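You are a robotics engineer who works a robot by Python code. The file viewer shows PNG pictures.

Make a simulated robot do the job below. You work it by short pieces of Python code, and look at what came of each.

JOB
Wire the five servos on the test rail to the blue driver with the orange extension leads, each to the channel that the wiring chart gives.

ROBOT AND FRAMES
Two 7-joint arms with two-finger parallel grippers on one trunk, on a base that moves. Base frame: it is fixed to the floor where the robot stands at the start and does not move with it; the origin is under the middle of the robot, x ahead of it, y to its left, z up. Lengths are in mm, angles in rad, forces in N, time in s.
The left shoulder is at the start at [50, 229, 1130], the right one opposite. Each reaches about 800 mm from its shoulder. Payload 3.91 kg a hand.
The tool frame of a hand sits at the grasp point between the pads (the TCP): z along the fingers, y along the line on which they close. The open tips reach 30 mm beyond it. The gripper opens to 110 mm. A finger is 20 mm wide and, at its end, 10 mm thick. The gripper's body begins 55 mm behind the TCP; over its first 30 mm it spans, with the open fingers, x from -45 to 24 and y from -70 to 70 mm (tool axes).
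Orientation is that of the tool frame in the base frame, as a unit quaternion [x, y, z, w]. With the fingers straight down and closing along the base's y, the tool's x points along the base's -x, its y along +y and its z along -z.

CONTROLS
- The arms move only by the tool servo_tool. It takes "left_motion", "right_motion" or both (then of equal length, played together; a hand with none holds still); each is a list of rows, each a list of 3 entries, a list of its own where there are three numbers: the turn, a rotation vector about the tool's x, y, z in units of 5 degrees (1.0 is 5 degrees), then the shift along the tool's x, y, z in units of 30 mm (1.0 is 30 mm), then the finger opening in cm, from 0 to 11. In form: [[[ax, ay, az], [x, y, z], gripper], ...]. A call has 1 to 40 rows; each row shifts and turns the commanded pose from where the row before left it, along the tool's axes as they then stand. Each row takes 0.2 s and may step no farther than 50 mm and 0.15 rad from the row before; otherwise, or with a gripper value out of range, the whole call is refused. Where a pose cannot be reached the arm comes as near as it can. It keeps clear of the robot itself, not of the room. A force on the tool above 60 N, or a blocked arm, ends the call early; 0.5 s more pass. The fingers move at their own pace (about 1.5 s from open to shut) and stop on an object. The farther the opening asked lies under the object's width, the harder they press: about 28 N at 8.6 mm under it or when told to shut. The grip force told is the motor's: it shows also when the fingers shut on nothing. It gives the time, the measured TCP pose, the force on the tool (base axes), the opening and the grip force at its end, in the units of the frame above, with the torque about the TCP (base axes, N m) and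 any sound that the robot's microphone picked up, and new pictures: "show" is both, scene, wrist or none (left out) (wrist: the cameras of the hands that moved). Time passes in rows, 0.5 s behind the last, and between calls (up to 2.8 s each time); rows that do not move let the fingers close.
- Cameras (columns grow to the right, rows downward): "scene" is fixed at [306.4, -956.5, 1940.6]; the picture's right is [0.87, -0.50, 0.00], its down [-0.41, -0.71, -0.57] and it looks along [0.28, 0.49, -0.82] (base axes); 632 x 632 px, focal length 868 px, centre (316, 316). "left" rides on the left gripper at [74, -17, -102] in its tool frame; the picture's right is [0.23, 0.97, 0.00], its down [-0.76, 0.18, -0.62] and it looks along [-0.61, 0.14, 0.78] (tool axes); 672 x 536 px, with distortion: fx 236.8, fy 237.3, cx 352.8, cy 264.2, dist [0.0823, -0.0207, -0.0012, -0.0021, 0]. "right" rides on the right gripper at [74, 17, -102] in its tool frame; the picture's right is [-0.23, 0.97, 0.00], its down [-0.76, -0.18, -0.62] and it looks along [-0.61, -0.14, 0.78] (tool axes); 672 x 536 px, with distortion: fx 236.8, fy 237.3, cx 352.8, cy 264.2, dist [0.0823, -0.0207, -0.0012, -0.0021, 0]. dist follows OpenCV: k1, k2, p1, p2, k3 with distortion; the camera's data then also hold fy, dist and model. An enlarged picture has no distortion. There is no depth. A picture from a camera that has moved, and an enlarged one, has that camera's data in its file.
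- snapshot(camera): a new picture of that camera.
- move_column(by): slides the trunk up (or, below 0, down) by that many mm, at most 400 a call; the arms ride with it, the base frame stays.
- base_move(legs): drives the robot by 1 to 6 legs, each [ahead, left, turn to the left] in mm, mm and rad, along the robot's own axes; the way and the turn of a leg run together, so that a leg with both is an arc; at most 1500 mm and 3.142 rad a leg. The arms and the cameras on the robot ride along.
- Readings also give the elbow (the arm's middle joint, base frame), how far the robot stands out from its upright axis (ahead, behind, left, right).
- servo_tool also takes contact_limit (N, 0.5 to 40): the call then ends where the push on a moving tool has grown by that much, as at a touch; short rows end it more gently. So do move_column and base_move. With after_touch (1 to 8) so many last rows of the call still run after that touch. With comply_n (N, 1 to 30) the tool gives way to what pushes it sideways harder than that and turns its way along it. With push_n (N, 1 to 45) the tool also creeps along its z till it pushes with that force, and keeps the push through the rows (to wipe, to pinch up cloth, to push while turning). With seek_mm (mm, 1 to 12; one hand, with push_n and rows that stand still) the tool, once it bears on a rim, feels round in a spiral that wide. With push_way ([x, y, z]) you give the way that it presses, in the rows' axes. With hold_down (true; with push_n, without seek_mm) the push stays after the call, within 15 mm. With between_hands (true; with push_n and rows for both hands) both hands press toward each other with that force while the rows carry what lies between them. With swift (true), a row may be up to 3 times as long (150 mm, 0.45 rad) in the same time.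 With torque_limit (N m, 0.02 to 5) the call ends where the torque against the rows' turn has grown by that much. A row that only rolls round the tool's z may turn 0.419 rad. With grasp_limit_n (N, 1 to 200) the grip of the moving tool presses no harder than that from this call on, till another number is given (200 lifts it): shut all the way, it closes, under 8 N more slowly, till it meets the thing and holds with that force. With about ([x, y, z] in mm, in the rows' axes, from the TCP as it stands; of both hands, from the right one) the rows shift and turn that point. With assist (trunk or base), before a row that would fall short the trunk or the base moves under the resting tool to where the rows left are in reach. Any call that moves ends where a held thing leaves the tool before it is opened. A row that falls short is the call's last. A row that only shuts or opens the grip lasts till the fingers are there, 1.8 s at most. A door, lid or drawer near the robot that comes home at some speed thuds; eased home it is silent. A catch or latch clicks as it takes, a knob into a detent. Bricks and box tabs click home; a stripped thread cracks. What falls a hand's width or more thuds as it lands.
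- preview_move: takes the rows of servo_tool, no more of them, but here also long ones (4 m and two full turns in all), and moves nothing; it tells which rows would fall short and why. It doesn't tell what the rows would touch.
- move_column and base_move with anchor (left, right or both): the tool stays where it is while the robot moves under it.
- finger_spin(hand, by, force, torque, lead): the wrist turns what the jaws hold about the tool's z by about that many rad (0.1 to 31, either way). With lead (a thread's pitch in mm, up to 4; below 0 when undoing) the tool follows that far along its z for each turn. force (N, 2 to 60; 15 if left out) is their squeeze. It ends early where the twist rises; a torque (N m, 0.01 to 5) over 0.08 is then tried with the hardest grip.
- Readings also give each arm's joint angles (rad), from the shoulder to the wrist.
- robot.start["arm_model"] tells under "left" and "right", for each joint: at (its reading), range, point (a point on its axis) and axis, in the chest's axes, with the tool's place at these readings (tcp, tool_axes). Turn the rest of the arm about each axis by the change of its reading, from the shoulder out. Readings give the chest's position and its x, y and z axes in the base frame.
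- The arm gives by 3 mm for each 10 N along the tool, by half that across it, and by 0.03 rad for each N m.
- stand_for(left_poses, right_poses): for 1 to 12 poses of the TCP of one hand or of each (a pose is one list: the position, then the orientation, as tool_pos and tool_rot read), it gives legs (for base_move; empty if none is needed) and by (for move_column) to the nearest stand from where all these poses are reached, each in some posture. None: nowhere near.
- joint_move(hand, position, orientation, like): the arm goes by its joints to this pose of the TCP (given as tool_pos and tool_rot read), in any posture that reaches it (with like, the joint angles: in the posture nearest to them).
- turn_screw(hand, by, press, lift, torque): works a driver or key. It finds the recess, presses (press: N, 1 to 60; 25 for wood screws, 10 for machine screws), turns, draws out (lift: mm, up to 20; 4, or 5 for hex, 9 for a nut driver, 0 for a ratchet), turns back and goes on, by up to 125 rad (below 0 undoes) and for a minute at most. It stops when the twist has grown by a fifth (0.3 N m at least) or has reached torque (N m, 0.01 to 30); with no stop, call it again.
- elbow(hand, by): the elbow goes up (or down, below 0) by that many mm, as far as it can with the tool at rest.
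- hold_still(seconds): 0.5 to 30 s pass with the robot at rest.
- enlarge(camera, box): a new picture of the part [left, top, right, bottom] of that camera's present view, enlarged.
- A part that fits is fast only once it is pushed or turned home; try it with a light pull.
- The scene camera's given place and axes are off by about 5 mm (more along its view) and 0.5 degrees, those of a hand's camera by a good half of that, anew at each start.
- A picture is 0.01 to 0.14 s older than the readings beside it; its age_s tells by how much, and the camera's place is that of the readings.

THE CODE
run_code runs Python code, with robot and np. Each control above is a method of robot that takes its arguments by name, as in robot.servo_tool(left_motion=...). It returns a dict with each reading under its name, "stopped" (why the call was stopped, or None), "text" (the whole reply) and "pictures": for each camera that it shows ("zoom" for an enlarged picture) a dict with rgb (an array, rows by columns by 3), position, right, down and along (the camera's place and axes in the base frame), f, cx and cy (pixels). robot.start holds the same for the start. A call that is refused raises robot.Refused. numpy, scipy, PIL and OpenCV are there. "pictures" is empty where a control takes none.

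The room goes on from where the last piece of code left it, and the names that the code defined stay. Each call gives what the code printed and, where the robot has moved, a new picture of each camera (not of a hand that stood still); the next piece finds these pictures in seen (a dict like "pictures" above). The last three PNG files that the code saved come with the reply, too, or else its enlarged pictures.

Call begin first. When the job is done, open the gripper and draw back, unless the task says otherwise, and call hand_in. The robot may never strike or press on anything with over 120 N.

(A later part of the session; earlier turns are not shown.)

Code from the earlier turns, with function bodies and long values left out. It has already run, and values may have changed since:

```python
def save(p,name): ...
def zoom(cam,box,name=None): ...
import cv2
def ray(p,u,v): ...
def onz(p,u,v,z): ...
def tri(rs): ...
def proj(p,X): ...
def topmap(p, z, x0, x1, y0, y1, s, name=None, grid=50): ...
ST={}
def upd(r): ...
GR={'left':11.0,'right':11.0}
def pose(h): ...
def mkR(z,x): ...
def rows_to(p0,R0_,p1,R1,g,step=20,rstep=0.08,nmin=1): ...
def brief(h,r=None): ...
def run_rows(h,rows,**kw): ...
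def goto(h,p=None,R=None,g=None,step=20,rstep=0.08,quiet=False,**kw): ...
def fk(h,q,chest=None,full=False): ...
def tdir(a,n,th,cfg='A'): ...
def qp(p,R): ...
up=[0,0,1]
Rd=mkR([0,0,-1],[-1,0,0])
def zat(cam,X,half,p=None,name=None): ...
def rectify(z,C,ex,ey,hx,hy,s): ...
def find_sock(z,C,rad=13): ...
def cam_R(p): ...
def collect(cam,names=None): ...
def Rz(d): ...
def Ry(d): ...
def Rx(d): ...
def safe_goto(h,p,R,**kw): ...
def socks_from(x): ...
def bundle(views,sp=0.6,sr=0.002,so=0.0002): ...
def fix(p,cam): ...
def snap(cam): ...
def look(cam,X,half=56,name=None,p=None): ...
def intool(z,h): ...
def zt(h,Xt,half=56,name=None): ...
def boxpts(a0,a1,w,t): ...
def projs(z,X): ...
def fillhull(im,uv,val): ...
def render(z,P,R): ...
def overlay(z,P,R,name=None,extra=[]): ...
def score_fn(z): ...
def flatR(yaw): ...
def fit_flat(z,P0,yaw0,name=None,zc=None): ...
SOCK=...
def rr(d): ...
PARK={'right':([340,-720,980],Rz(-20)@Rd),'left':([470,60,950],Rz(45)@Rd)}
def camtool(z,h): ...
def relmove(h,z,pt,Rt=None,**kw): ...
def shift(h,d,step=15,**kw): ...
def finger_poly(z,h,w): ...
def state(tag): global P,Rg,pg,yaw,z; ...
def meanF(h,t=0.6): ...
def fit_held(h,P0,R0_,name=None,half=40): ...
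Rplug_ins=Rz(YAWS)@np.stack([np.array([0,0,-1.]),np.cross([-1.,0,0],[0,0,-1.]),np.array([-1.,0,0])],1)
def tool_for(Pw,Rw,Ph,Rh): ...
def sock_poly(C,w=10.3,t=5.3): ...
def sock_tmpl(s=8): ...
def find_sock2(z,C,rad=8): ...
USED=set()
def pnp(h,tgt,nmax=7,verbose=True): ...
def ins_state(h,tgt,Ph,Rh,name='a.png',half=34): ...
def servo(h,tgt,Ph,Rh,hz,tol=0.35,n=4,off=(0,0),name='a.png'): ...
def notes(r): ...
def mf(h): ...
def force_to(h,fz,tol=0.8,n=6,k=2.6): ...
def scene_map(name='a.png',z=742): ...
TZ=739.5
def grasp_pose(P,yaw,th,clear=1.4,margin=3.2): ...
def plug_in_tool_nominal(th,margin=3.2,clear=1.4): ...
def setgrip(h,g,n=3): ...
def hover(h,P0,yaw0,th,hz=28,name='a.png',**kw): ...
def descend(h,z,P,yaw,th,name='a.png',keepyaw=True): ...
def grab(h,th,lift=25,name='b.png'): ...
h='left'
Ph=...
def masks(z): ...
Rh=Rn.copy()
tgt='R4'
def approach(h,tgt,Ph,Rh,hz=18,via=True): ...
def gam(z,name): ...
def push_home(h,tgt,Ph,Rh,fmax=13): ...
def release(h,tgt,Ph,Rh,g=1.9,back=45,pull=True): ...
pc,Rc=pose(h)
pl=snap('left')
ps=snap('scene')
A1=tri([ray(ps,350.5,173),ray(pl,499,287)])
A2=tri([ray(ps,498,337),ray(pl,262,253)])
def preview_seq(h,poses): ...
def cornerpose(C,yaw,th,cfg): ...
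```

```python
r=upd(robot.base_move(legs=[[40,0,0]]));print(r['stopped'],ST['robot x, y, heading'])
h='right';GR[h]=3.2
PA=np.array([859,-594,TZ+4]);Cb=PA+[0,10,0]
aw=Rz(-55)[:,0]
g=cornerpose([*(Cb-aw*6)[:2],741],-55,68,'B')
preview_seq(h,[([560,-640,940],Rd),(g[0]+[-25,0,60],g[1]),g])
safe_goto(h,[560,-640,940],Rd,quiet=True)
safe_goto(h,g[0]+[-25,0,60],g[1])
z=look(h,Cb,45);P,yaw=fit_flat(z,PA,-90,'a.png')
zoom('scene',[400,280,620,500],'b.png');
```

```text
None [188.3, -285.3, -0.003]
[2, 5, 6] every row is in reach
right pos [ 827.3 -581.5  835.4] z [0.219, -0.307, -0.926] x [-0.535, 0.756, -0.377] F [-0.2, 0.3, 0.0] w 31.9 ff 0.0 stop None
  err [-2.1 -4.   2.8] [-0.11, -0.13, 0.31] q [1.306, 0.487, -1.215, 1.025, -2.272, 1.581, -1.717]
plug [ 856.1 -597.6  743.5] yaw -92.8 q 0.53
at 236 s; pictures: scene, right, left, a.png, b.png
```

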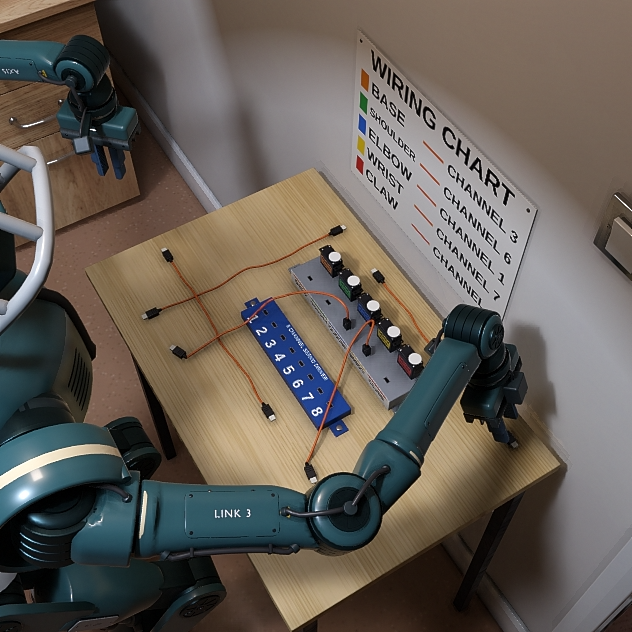

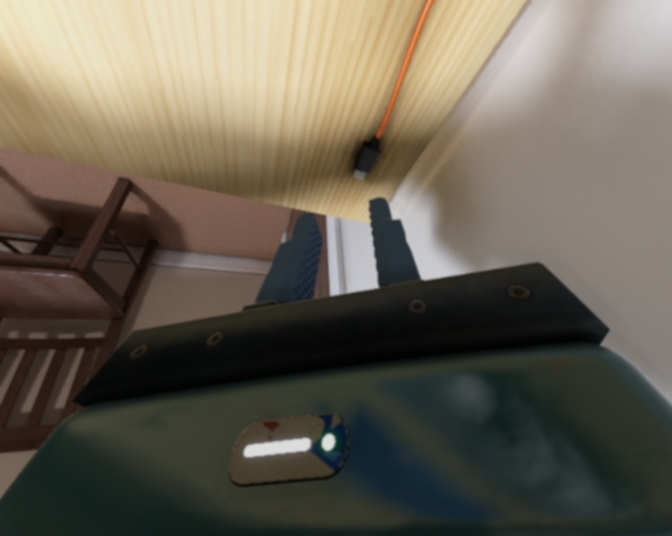

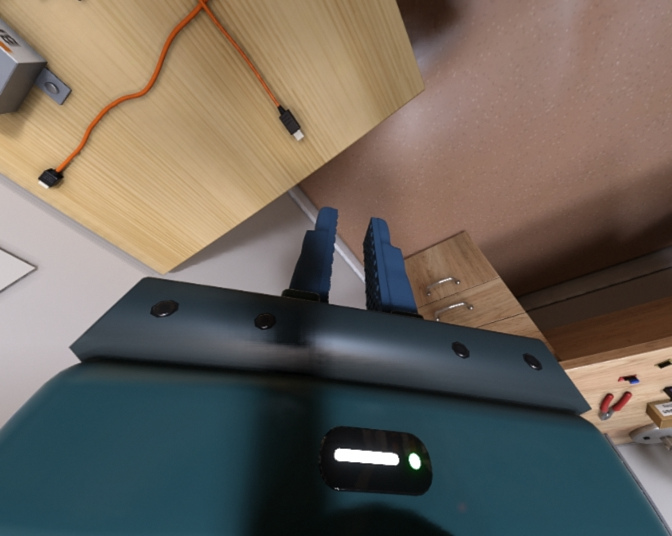

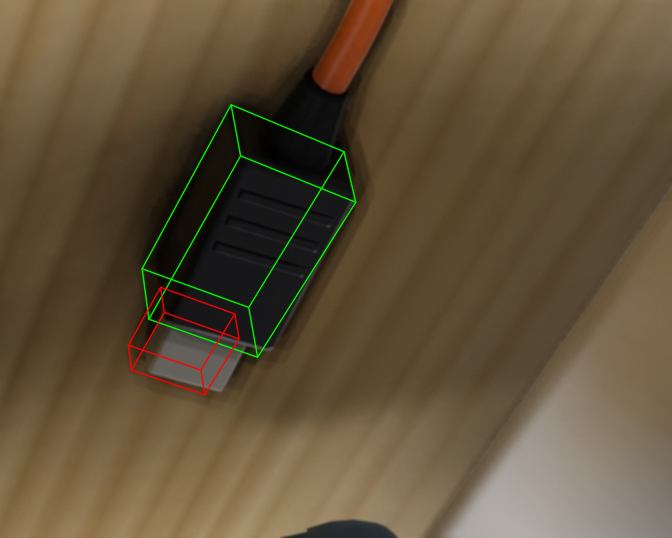

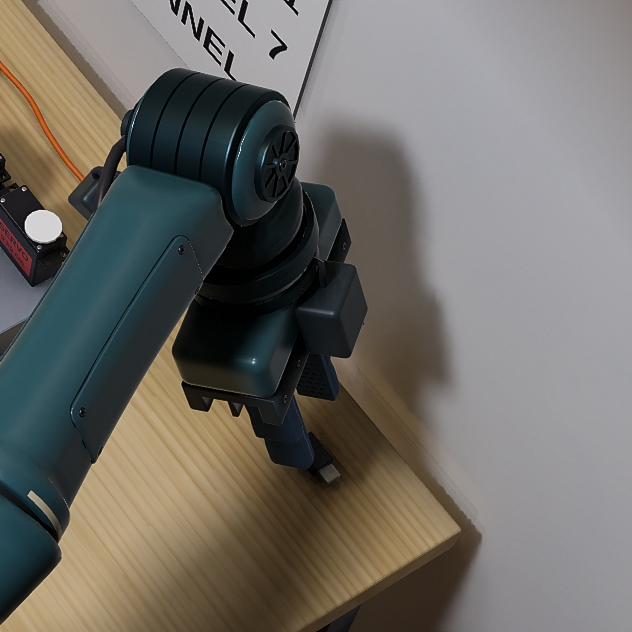

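```python
Cb=np.mean([onz(z,u,v,747.5) for u,v in[(240,157),(355,203),(272,349),(162,318)]],0);print(Cb)
g=cornerpose([*(Cb-aw*7)[:2],741],-55,68,'B')
relmove(h,z,g[0]+[0,0,16],g[1],step=4,contact_limit=4);brief(h)
z=look(h,Cb,45,'a.png');pc,Rc=camtool(z,h);print(g[0]-pc)
overlay(z,Cb+[0,-10,-4],Rz(-90),'a.png',finger_poly(z,h,32))
zoom('scene',[400,280,620,500],'b.png');
```

```text
[ 857.2 -587.2  747.5]
right pos [ 852.7 -575.4  787.7] z [0.217, -0.308, -0.926] x [-0.528, 0.761, -0.377] F [0.1, -0.6, -0.6] w 31.9 ff 0.1 stop None
[  0.   -2.2 -15.4]
at 239 s; pictures: scene, right, a.png, b.png
```

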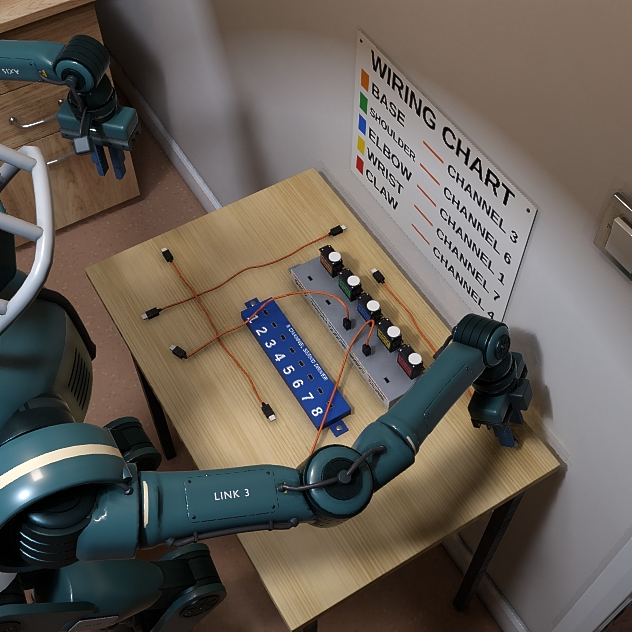

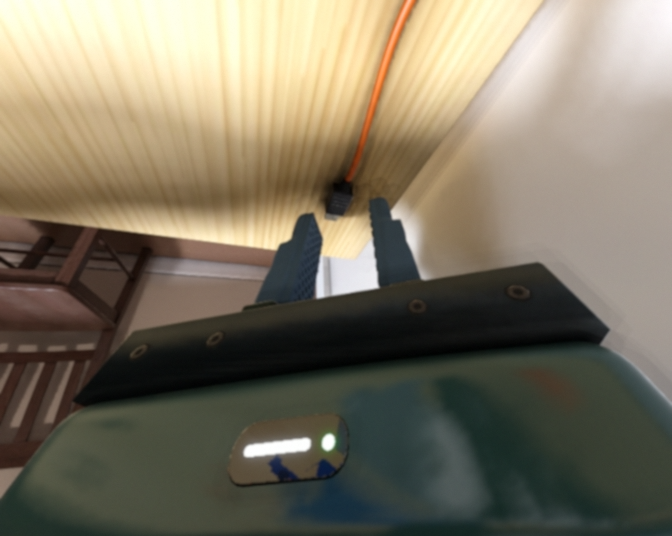

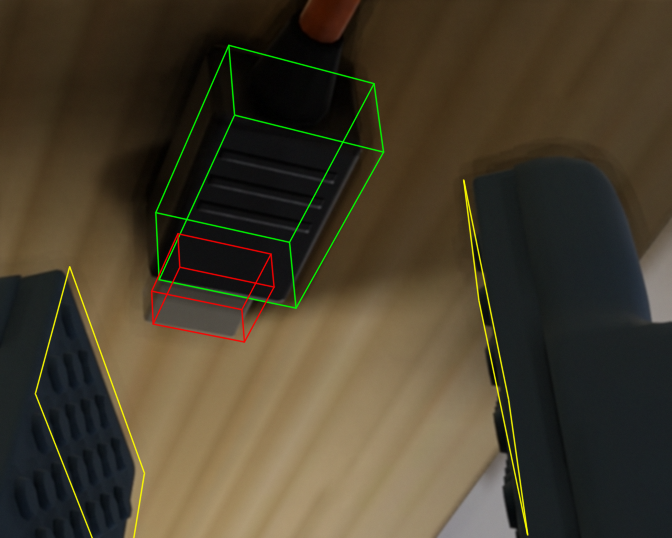

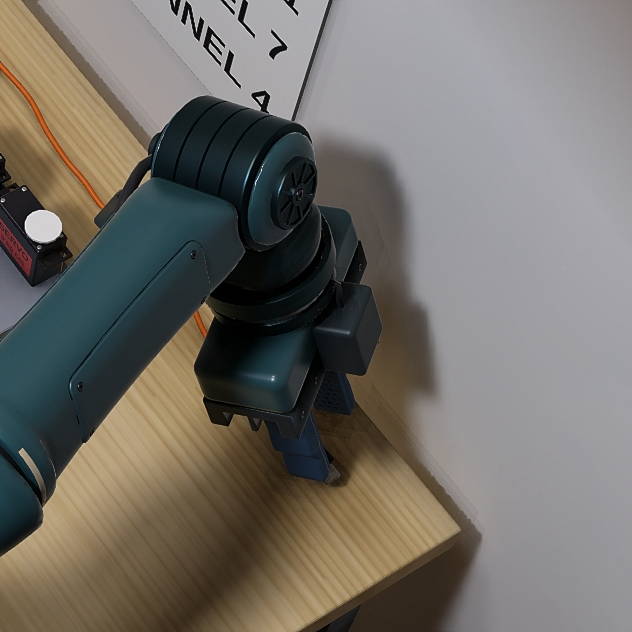

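```python
shift(h,[-1,-3,-9],step=2,contact_limit=3)
r=shift(h,[0,0,-10],step=0.5,contact_limit=3);brief(h)
print('corner',(lambda a:a[0]+a[1]@np.array([10,0,30]))(camtool(snap(h),h)))
shift(h,[0,0,0.7])
for gg in(2.6,2.2,1.8,1.4): setgrip(h,gg,2)
setgrip(h,0);brief(h)
shift(h,[-10,0,20],step=5);brief(h)
z=zt(h,[0,0,28],50);gam(z,'a.png')
```

```text
STOPPED stopped in row 16 (right hand): the force on the tool changed by as much as was asked; the commanded pose now lies on the row's line, as far along as the tool got
right pos [ 852.7 -579.4  771.6] z [0.217, -0.308, -0.926] x [-0.528, 0.761, -0.377] F [-1.3, 0.6, 1.0] w 31.9 ff 0.1 stop stopped in row 16 (right hand): the force on the tool changed by as much as was asked; the commanded pose now lies on the row's line, as far along as the tool got
corner [ 853.  -582.7  740.3]
right pos [ 852.4 -581.9  770.8] z [0.217, -0.306, -0.927] x [-0.53, 0.761, -0.375] F [-0.7, 0.2, 1.0] w 11.8 ff 28.1 stop None
right pos [ 841.8 -581.4  792. ] z [0.215, -0.305, -0.928] x [-0.531, 0.761, -0.373] F [0.4, -0.3, -0.6] w 11.8 ff 28.2 stop None
at 250 s; pictures: scene, right, a.png
```

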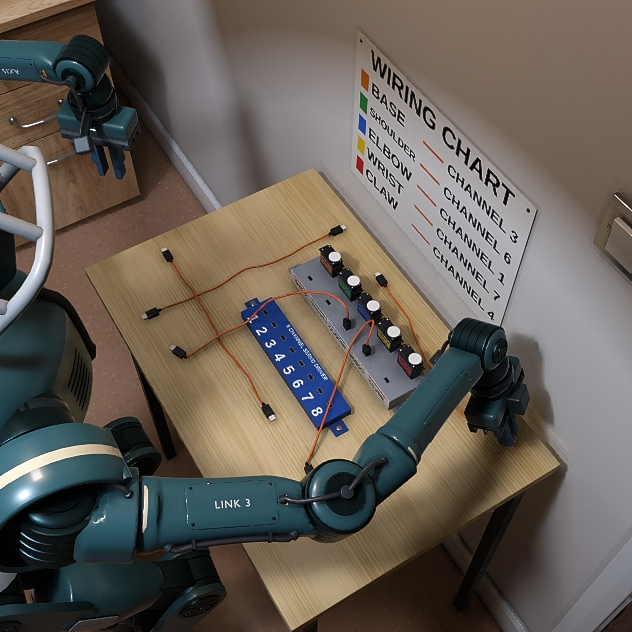

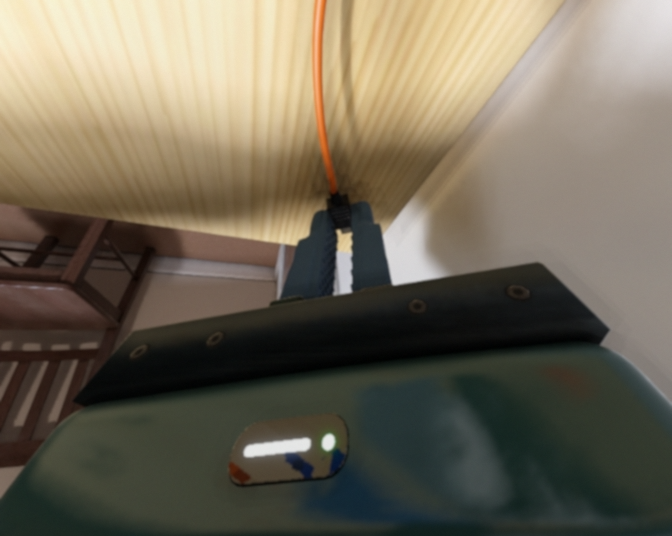

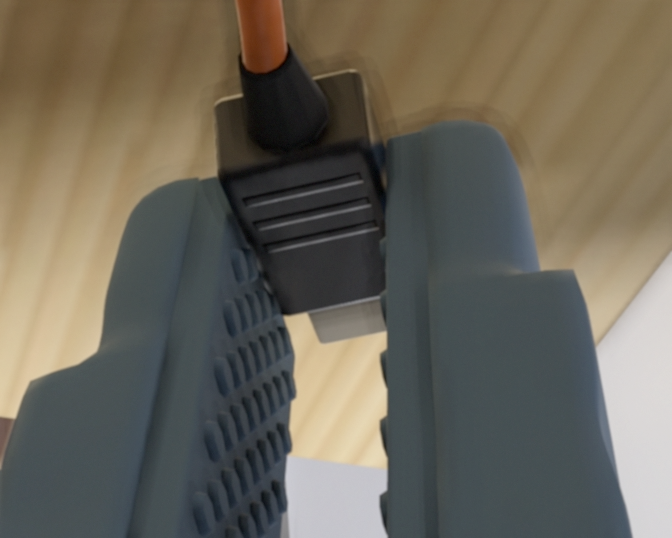

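```python
def RB(yaw,th=68): return tdir(Rz(yaw)[:,0],up,th,'B')
seq=[([810,-650,850],RB(-65)),([720,-680,900],RB(-110)),([600,-670,920],RB(-150)),([490,-610,900],RB(-180))]
preview_seq(h,seq)
for p,R in seq:
    r=goto(h,p,R,step=5,rstep=0.03,contact_limit=4,quiet=True);brief(h)
    if r['stopped']:break
    if p[0]==720: zoom('scene',[340,230,600,490],'a.png')
zoom('scene',[300,330,600,630],'b.png');
```

```text
[1, 3, 5, 7] every row is in reach
right pos [ 809.  -649.5  850.7] z [0.163, -0.34, -0.926] x [-0.386, 0.842, -0.377] F [0.6, 0.6, 0.4] w 11.8 ff 28.2 stop None
right pos [ 722.5 -680.5  900.5] z [-0.127, -0.355, -0.926] x [0.317, 0.87, -0.377] F [0.7, 0.2, 1.0] w 11.8 ff 28.1 stop None
right pos [ 598.9 -667.6  921.6] z [-0.326, -0.186, -0.927] x [0.801, 0.467, -0.375] F [-0.1, 0.3, -0.8] w 11.8 ff 27.8 stop None
right pos [ 490.9 -613.7  897.8] z [-0.379, 0.004, -0.925] x [0.925, -0.001, -0.379] F [-0.2, -0.4, -0.4] w 11.8 ff 28.0 stop None
at 272 s; pictures: scene, right, a.png, b.png
```

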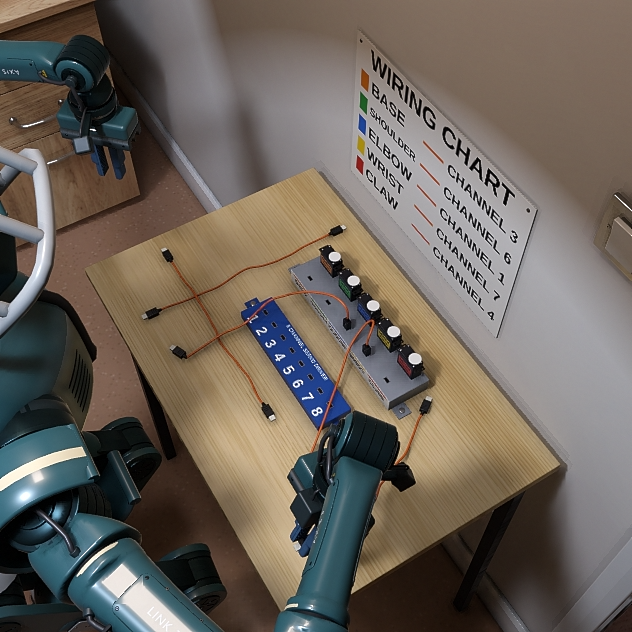

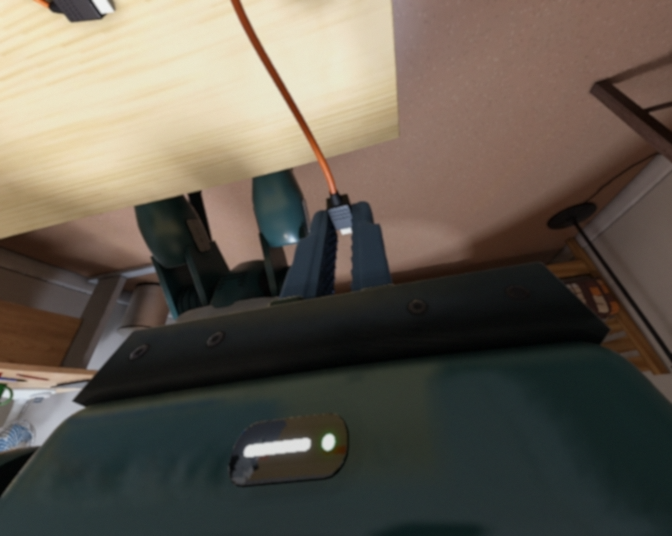

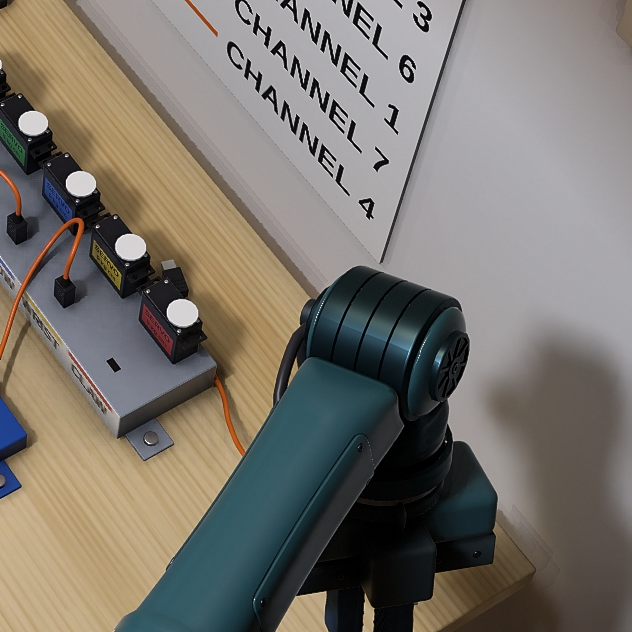

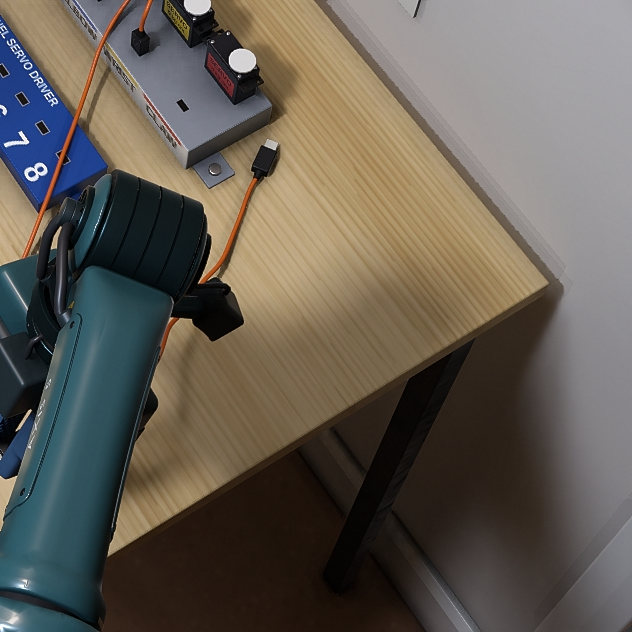

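```python
goto(h,[485,-595,782],RB(-180),step=8,quiet=True)
r=shift(h,[0,0,-16],step=0.7,contact_limit=3);brief(h)
setgrip(h,2.4,4)
shift(h,[0,0,60],step=6);brief(h)
z=look(h,[475,-595,744],56);P,yaw=fit_flat(z,np.array([470,-595,744]),180,'a.png')
GR[h]=2.1
g=grasp_pose(P,yaw,38)
seq=[([520,-620,900],RB(-180,90)),([520,-620,900],RB(-90,90)),([520,-620,900],RB(0,90)),(g[0]+[0,0,60],g[1]),g]
preview_seq(h,seq)
```

```text
STOPPED stopped in row 18 (right hand): the force on the tool changed by as much as was asked; the commanded pose now lies on the row's line, as far along as the tool got
right pos [ 486.  -593.4  771.2] z [-0.371, -0.002, -0.929] x [0.929, -0.0, -0.371] F [-0.4, -0.5, 0.0] w 11.8 ff 28.3 stop stopped in row 18 (right hand): the force on the tool changed by as much as was asked; the commanded pose now lies on the row's line, as far along as the tool got
right pos [ 486.2 -594.7  831.2] z [-0.371, -0.002, -0.929] x [0.929, -0.0, -0.371] F [-0.3, 0.7, 0.3] w 24.0 ff 0.1 stop None
plug [ 470.3 -595.6  743.5] yaw 177.8 q -0.06
[1, 5, 9, 11, 12] every row is in reach
at 283 s; pictures: scene, right, a.png
```

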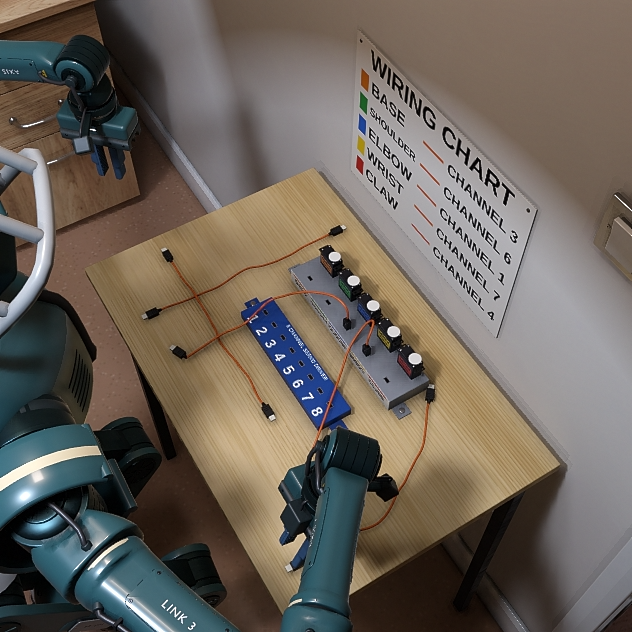

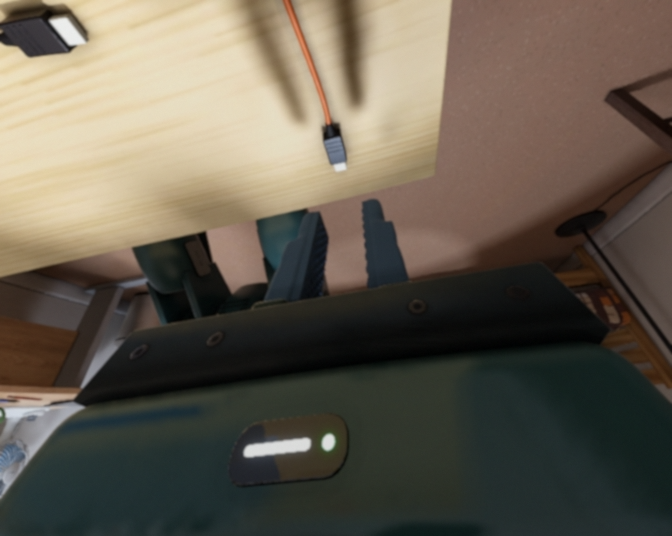

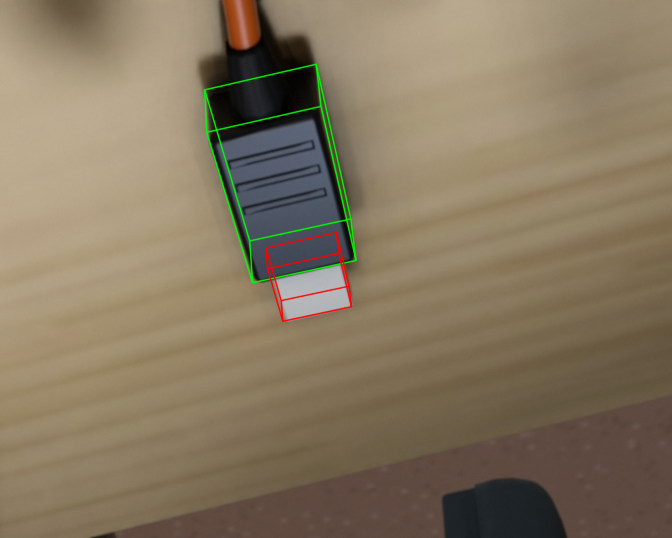

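```python
def masks(z):
    im=cv2.GaussianBlur(z['rgb'],(0,0),0.8).astype(np.float32);r,g,b=im[...,0],im[...,1],im[...,2];mx=im.max(2)
    blue=((b-r)>0.34*b+3)
    plug=((r-b)<0.10*mx+5)&~blue
    v=mx[plug];thr=max(60,0.72*np.percentile(v,97)) if len(v)>100 else 110
    dark=plug&(mx<thr);white=plug&(mx>=thr)
    return dark,white,blue|((mx<70)&~dark)
for p,R in seq[:3]: goto(h,p,R,quiet=True)
z,P,yaw=hover(h,P,180,38)
```

```text
plug [ 470.4 -595.3  743.5] yaw 179.8 q 0.75
right pos [ 502.7 -595.4  795. ] z [-0.789, 0.004, -0.615] x [-0.615, -0.006, 0.789] F [-0.1, 0.5, -1.2] w 20.6 ff 0.1 stop None
elbow [425.0, -757.6, 1022.5] [1.377, 0.965, -1.791, 1.623, -1.138, 1.918, -2.459]
at 296 s; pictures: scene, right, a.png
```

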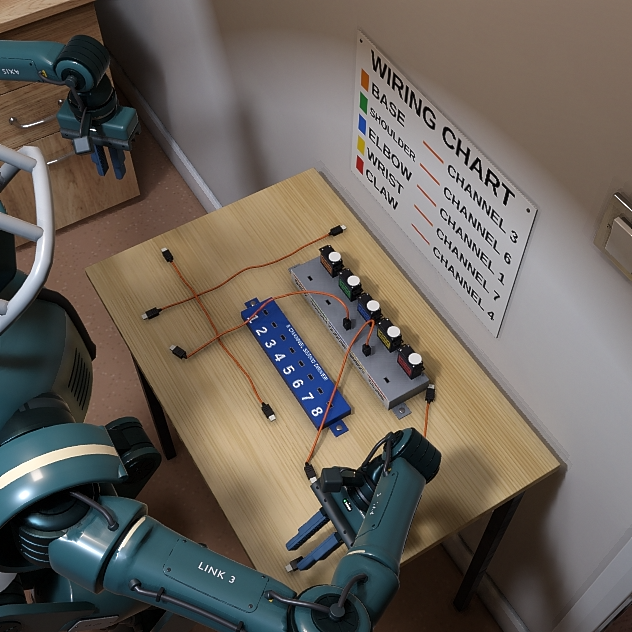

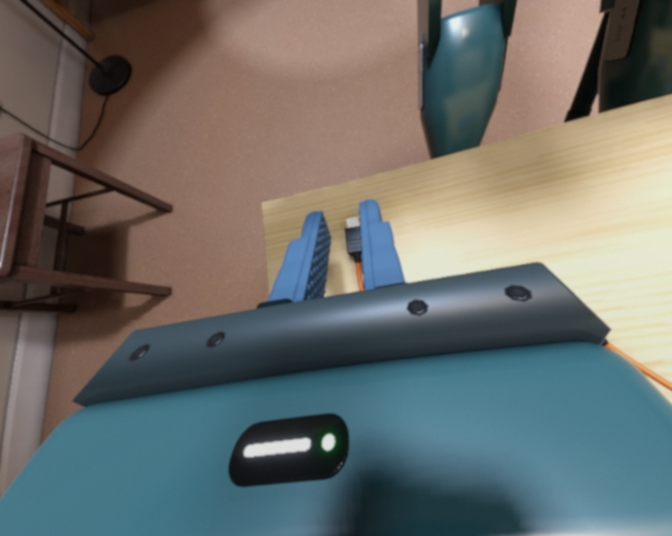

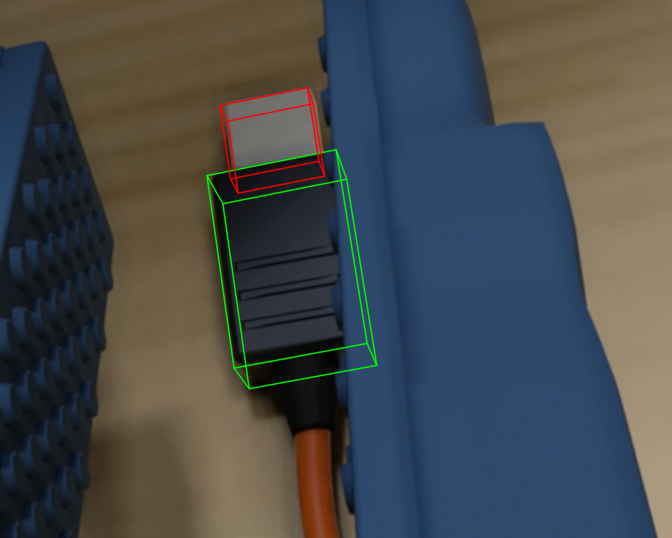

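```python
z,P,ea=descend(h,z,P,180,38)
if abs(ea[0])<1.3 and abs(ea[1])<2.5:
    Ph,Rh,Rn=grab(h,38)
```

```text
plug [ 470.2 -594.7  743.5] yaw 180.4 q 0.79
  e(a,w,z) [  0.2   0.4 -13.7]
STOPPED stopped in row 15 (right hand): the force on the tool changed by as much as was asked; the commanded pose now lies on the row's line, as far along as the tool got
  corner z 739.8049356837103 F [0.0, 0.1, 0.3]
plug [ 469.7 -594.8  742.5] yaw 179.4 q 0.78
  e(a,w,z) [0.4 0.1 0.2]
right pos [ 504.5 -595.6  766.9] z [-0.789, -0.001, -0.615] x [-0.615, -0.002, 0.789] F [0.7, 0.1, 0.3] w 12.2 ff 27.6 stop None
right pos [ 504.7 -595.4  791.2] z [-0.79, 0.0, -0.613] x [-0.613, 0.0, 0.79] F [-0.8, -0.4, 0.1] w 12.2 ff 28.2 stop None
held dev a,w,n,pitch,yaw [-0.2  0.1 -0.8  0.1 -1.6] P [ 0.8 -0.1 41. ]
at 304 s; pictures: scene, right, a.png, b.png
```

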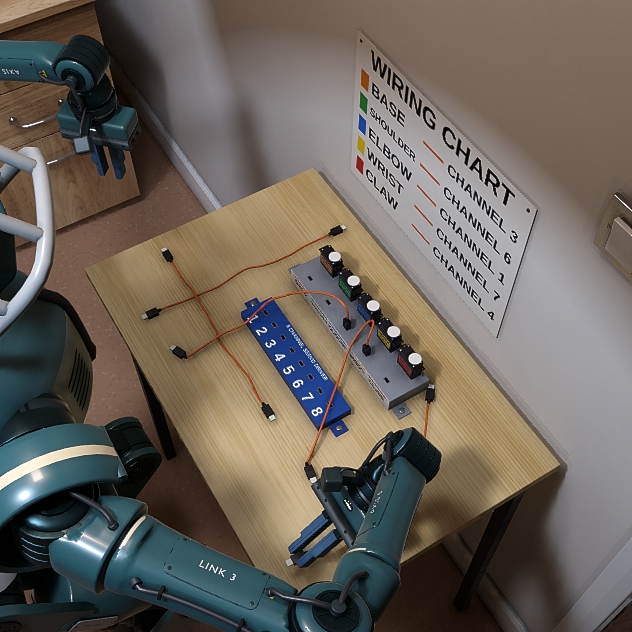

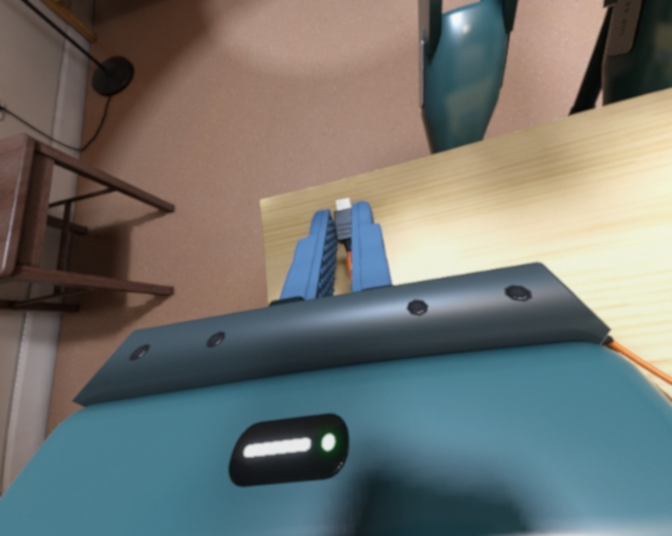

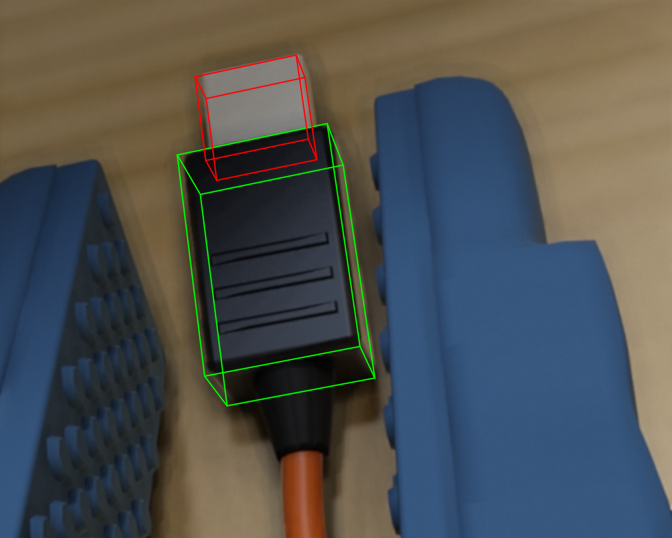

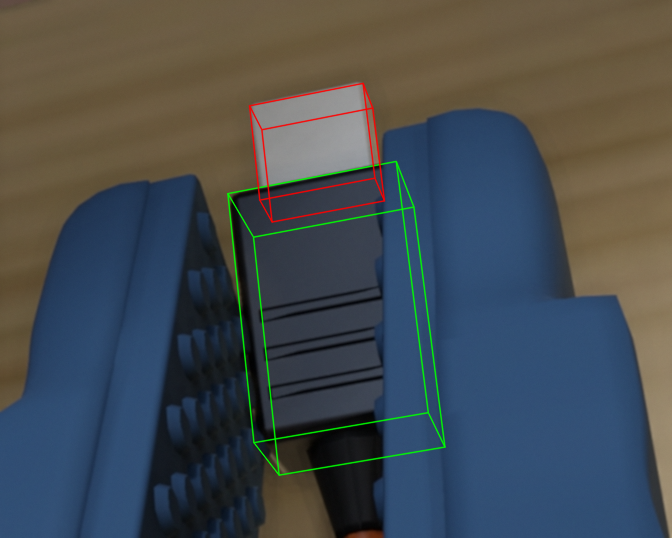

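```python
def nominalise(Ph,Rh,Rn):
    tip=Ph+8*Rh[:,0];return tip-8*Rn[:,0],Rn.copy()
Ph,Rh=nominalise(Ph,Rh,Rn)
safe_goto(h,[490,-610,860],pose(h)[1],step=8,quiet=True)
pt,Rt=tool_for([500,-610,900],Rplug_ins,Ph,Rh)
safe_goto(h,pt,Rt,step=8,rstep=0.05)
zoom('scene',[300,330,600,630],'a.png');
```

```text
PREVIEW right hand would fall short: row 15, 16, 17, 18, 19, 20 (row 15: joint 4 at its end (1 is at the shoulder); short by 3.0 mm and 0.052 rad; the last pose is in reach with the trunk moved by -150.0 mm; with assist the robot looks for a place from which the rows are in reach)
at 307 s; pictures: scene, right, a.png
```

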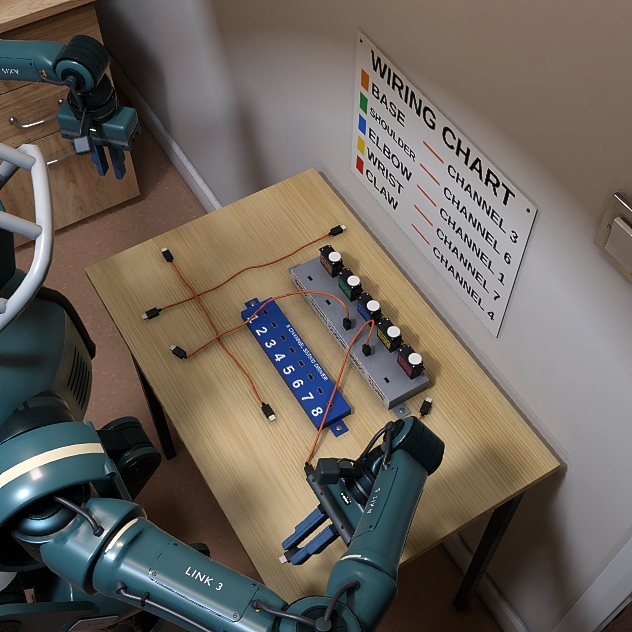

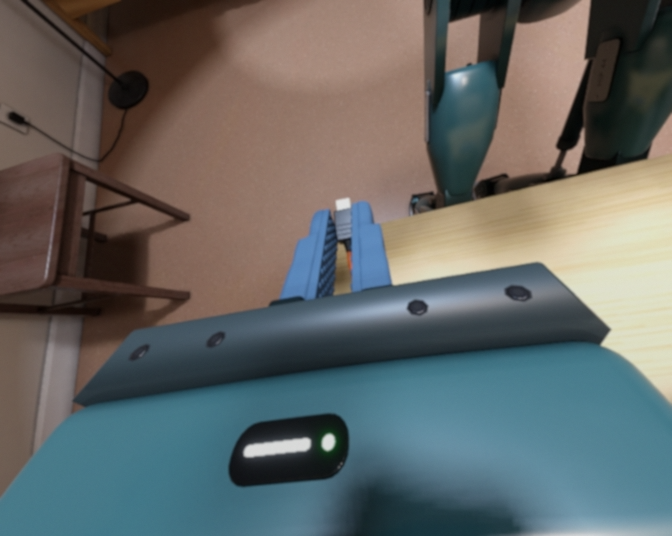

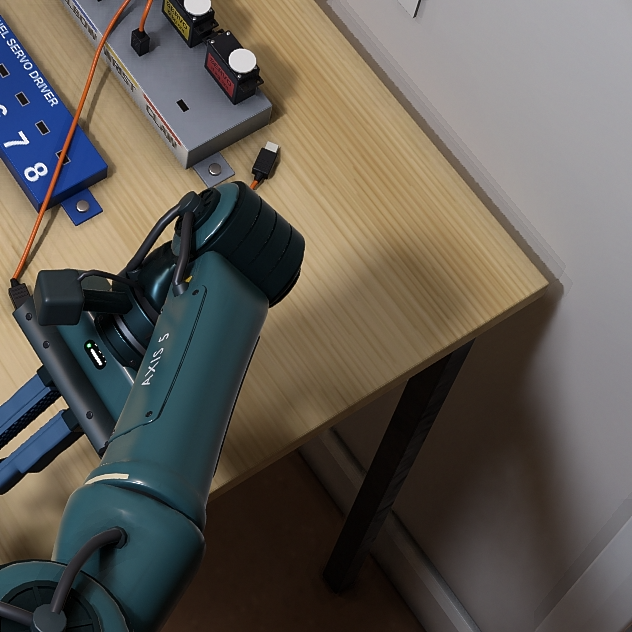

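```python
safe_goto(h,[480,-615,940],tdir([-1,0,0],up,65),step=8,rstep=0.05)
zoom('scene',[300,330,600,630],'a.png')
safe_goto(h,[480,-615,1000],tdir([-1,0,0],up,80),step=6,rstep=0.05)
zoom('scene',[300,330,600,630],'b.png');
```

```text
right pos [ 480.2 -614.2  942.1] z [-0.418, 0.003, -0.908] x [-0.908, -0.003, 0.418] F [-0.4, -0.4, -0.9] w 12.2 ff 28.4 stop None
  err [0.2 0.8 2.1] [0.25, -0.29, 0.06] q [1.864, 1.309, -1.707, 2.089, -1.108, 1.958, -2.288]
right pos [ 482.1 -614.7  996.9] z [-0.177, 0.002, -0.984] x [-0.984, -0.002, 0.177] F [0.0, 0.3, -0.5] w 12.2 ff 27.6 stop None
  err [ 2.1  0.3 -3.1] [0.12, 0.21, 0.1] q [1.99, 1.374, -1.56, 2.173, -1.11, 1.981, -2.25]
at 312 s; pictures: scene, right, a.png, b.png
```

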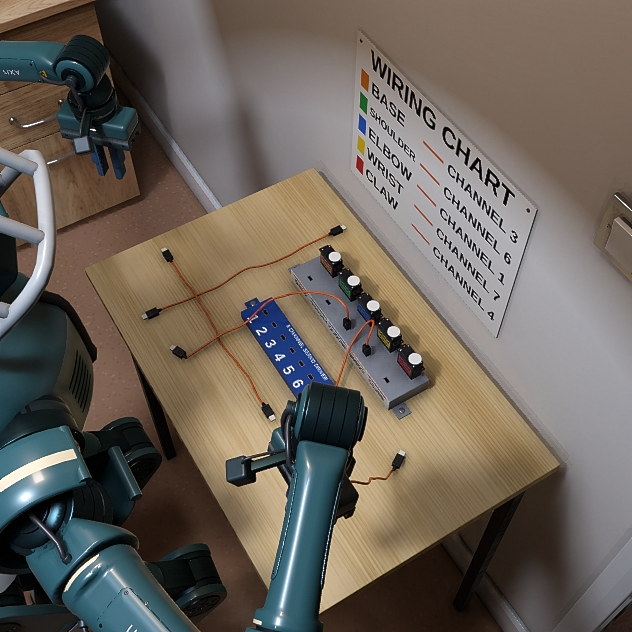

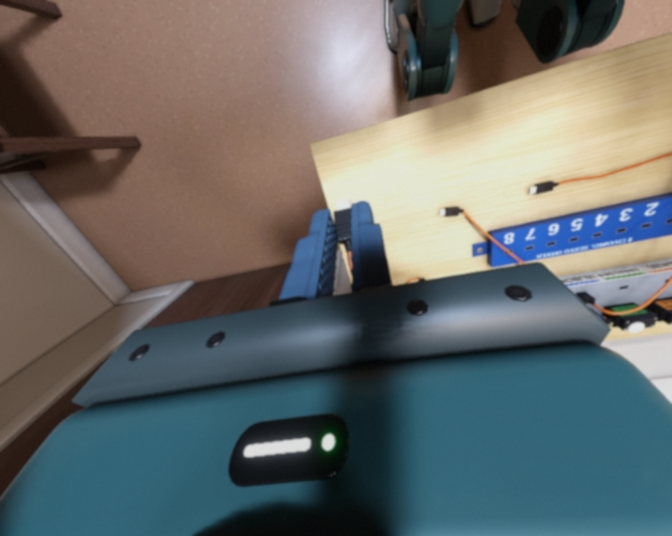

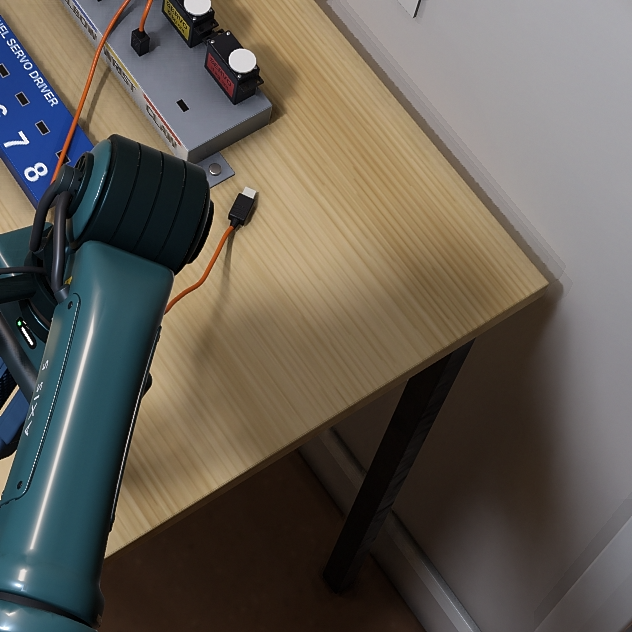

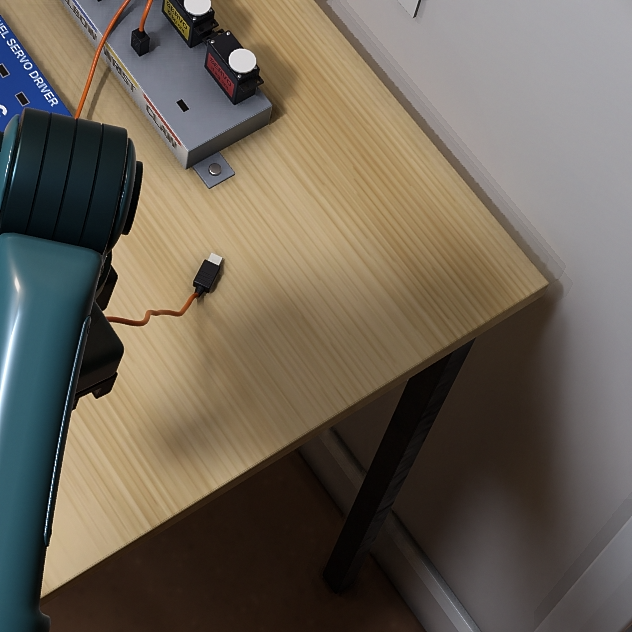

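```python
r=upd(robot.move_column(by=25));r=upd(robot.move_column(by=20));brief(h)
zoom('scene',[300,330,600,630],'a.png')
save(snap('left'),'b.png')
```

```text
right pos [ 481.2 -615.  1042.9] z [-0.177, 0.002, -0.984] x [-0.984, -0.002, 0.177] F [0.1, 0.0, 0.0] w 12.2 ff 28.0 stop None
at 315 s; pictures: scene, right, left, a.png, b.png
```

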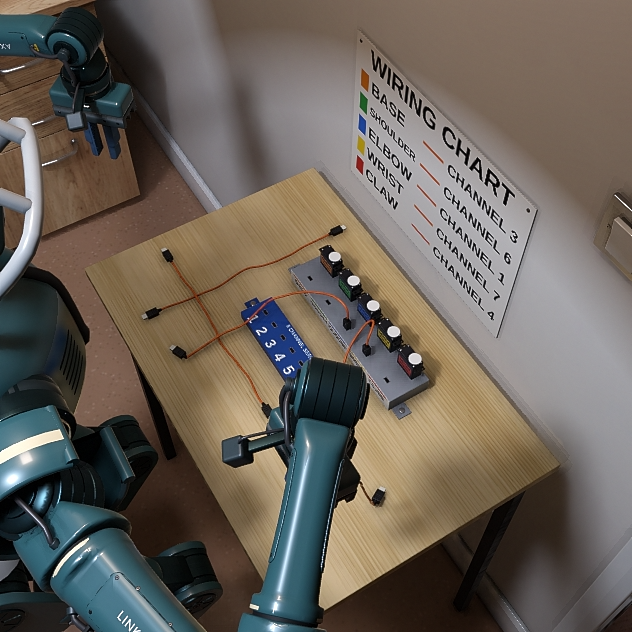

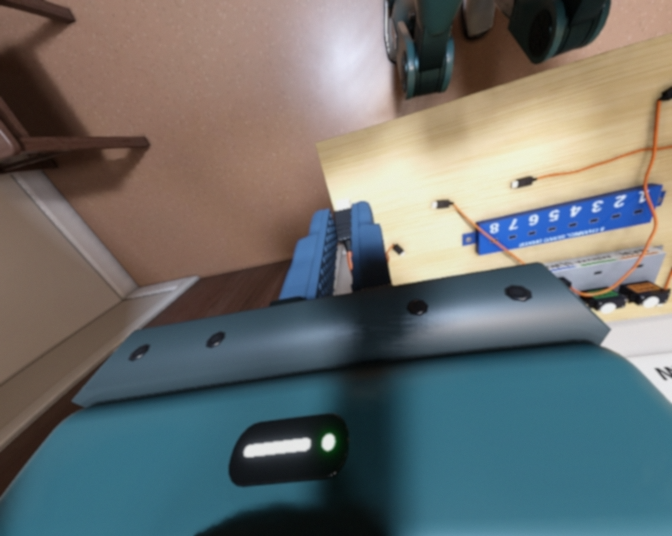

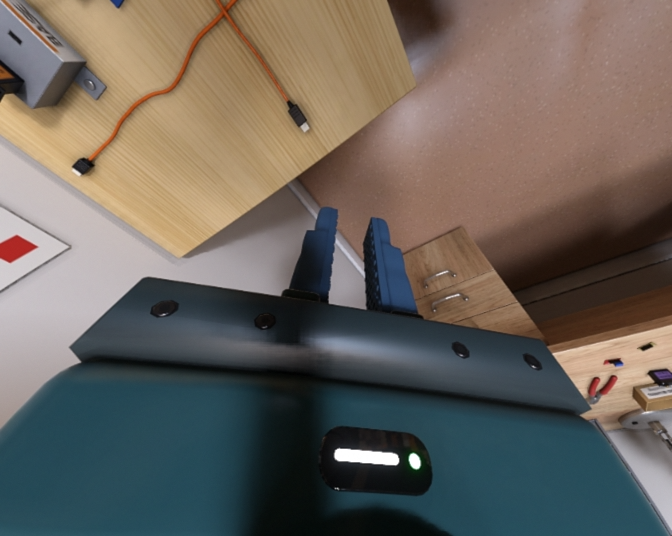

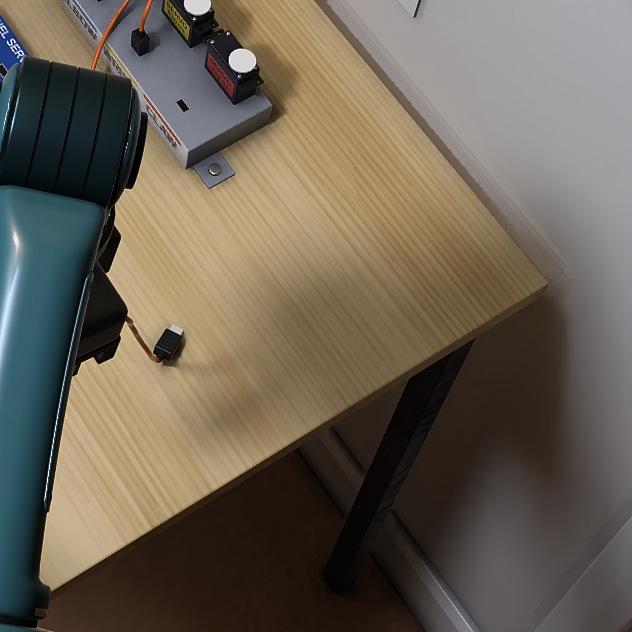

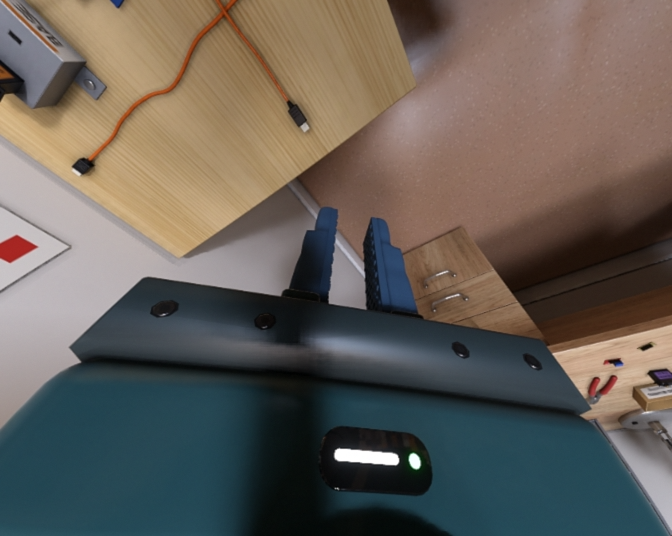

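```python
r=upd(robot.move_column(by=-45))
tgt='R5'
safe_goto(h,[560,-500,970],tdir([-1,0,0],up,100),step=8,rstep=0.05,quiet=True)
pt,Rt=tool_for([680,-450,890],Rplug_ins,Ph,Rh)
safe_goto(h,pt,Rt,step=8,rstep=0.05)
approach(h,tgt,Ph,Rh)
z,d,rot=ins_state(h,tgt,Ph,Rh)
```

```text
right pos [ 654.9 -449.8  925.1] z [0.618, 0.017, -0.786] x [-0.786, -0.024, -0.618] F [-0.3, -0.1, 0.9] w 12.2 ff 27.5 stop None
  err [-0.5  0.8  2.3] [-0.09, -0.18, 0.38] q [1.791, 0.866, -1.756, 2.224, -2.129, 1.333, -1.719]
right pos [ 718.  -420.1  829. ] z [0.609, 0.017, -0.793] x [-0.792, -0.019, -0.61] F [-0.4, 0.5, 0.2] w 12.2 ff 27.7 stop None
pnp {'R5': 0.94, 'D4': 0} dP [-0.7  0.5 -1.2] dR mrad [0.1 0.3 0.1] res 0.03237080936691061
tip-socket [-0.41, -1.17, 19.4] rot [0.2 0.4 0.3] F [-0.4, 0.5, 0.2]
at 329 s; pictures: scene, right, left, a.png
```

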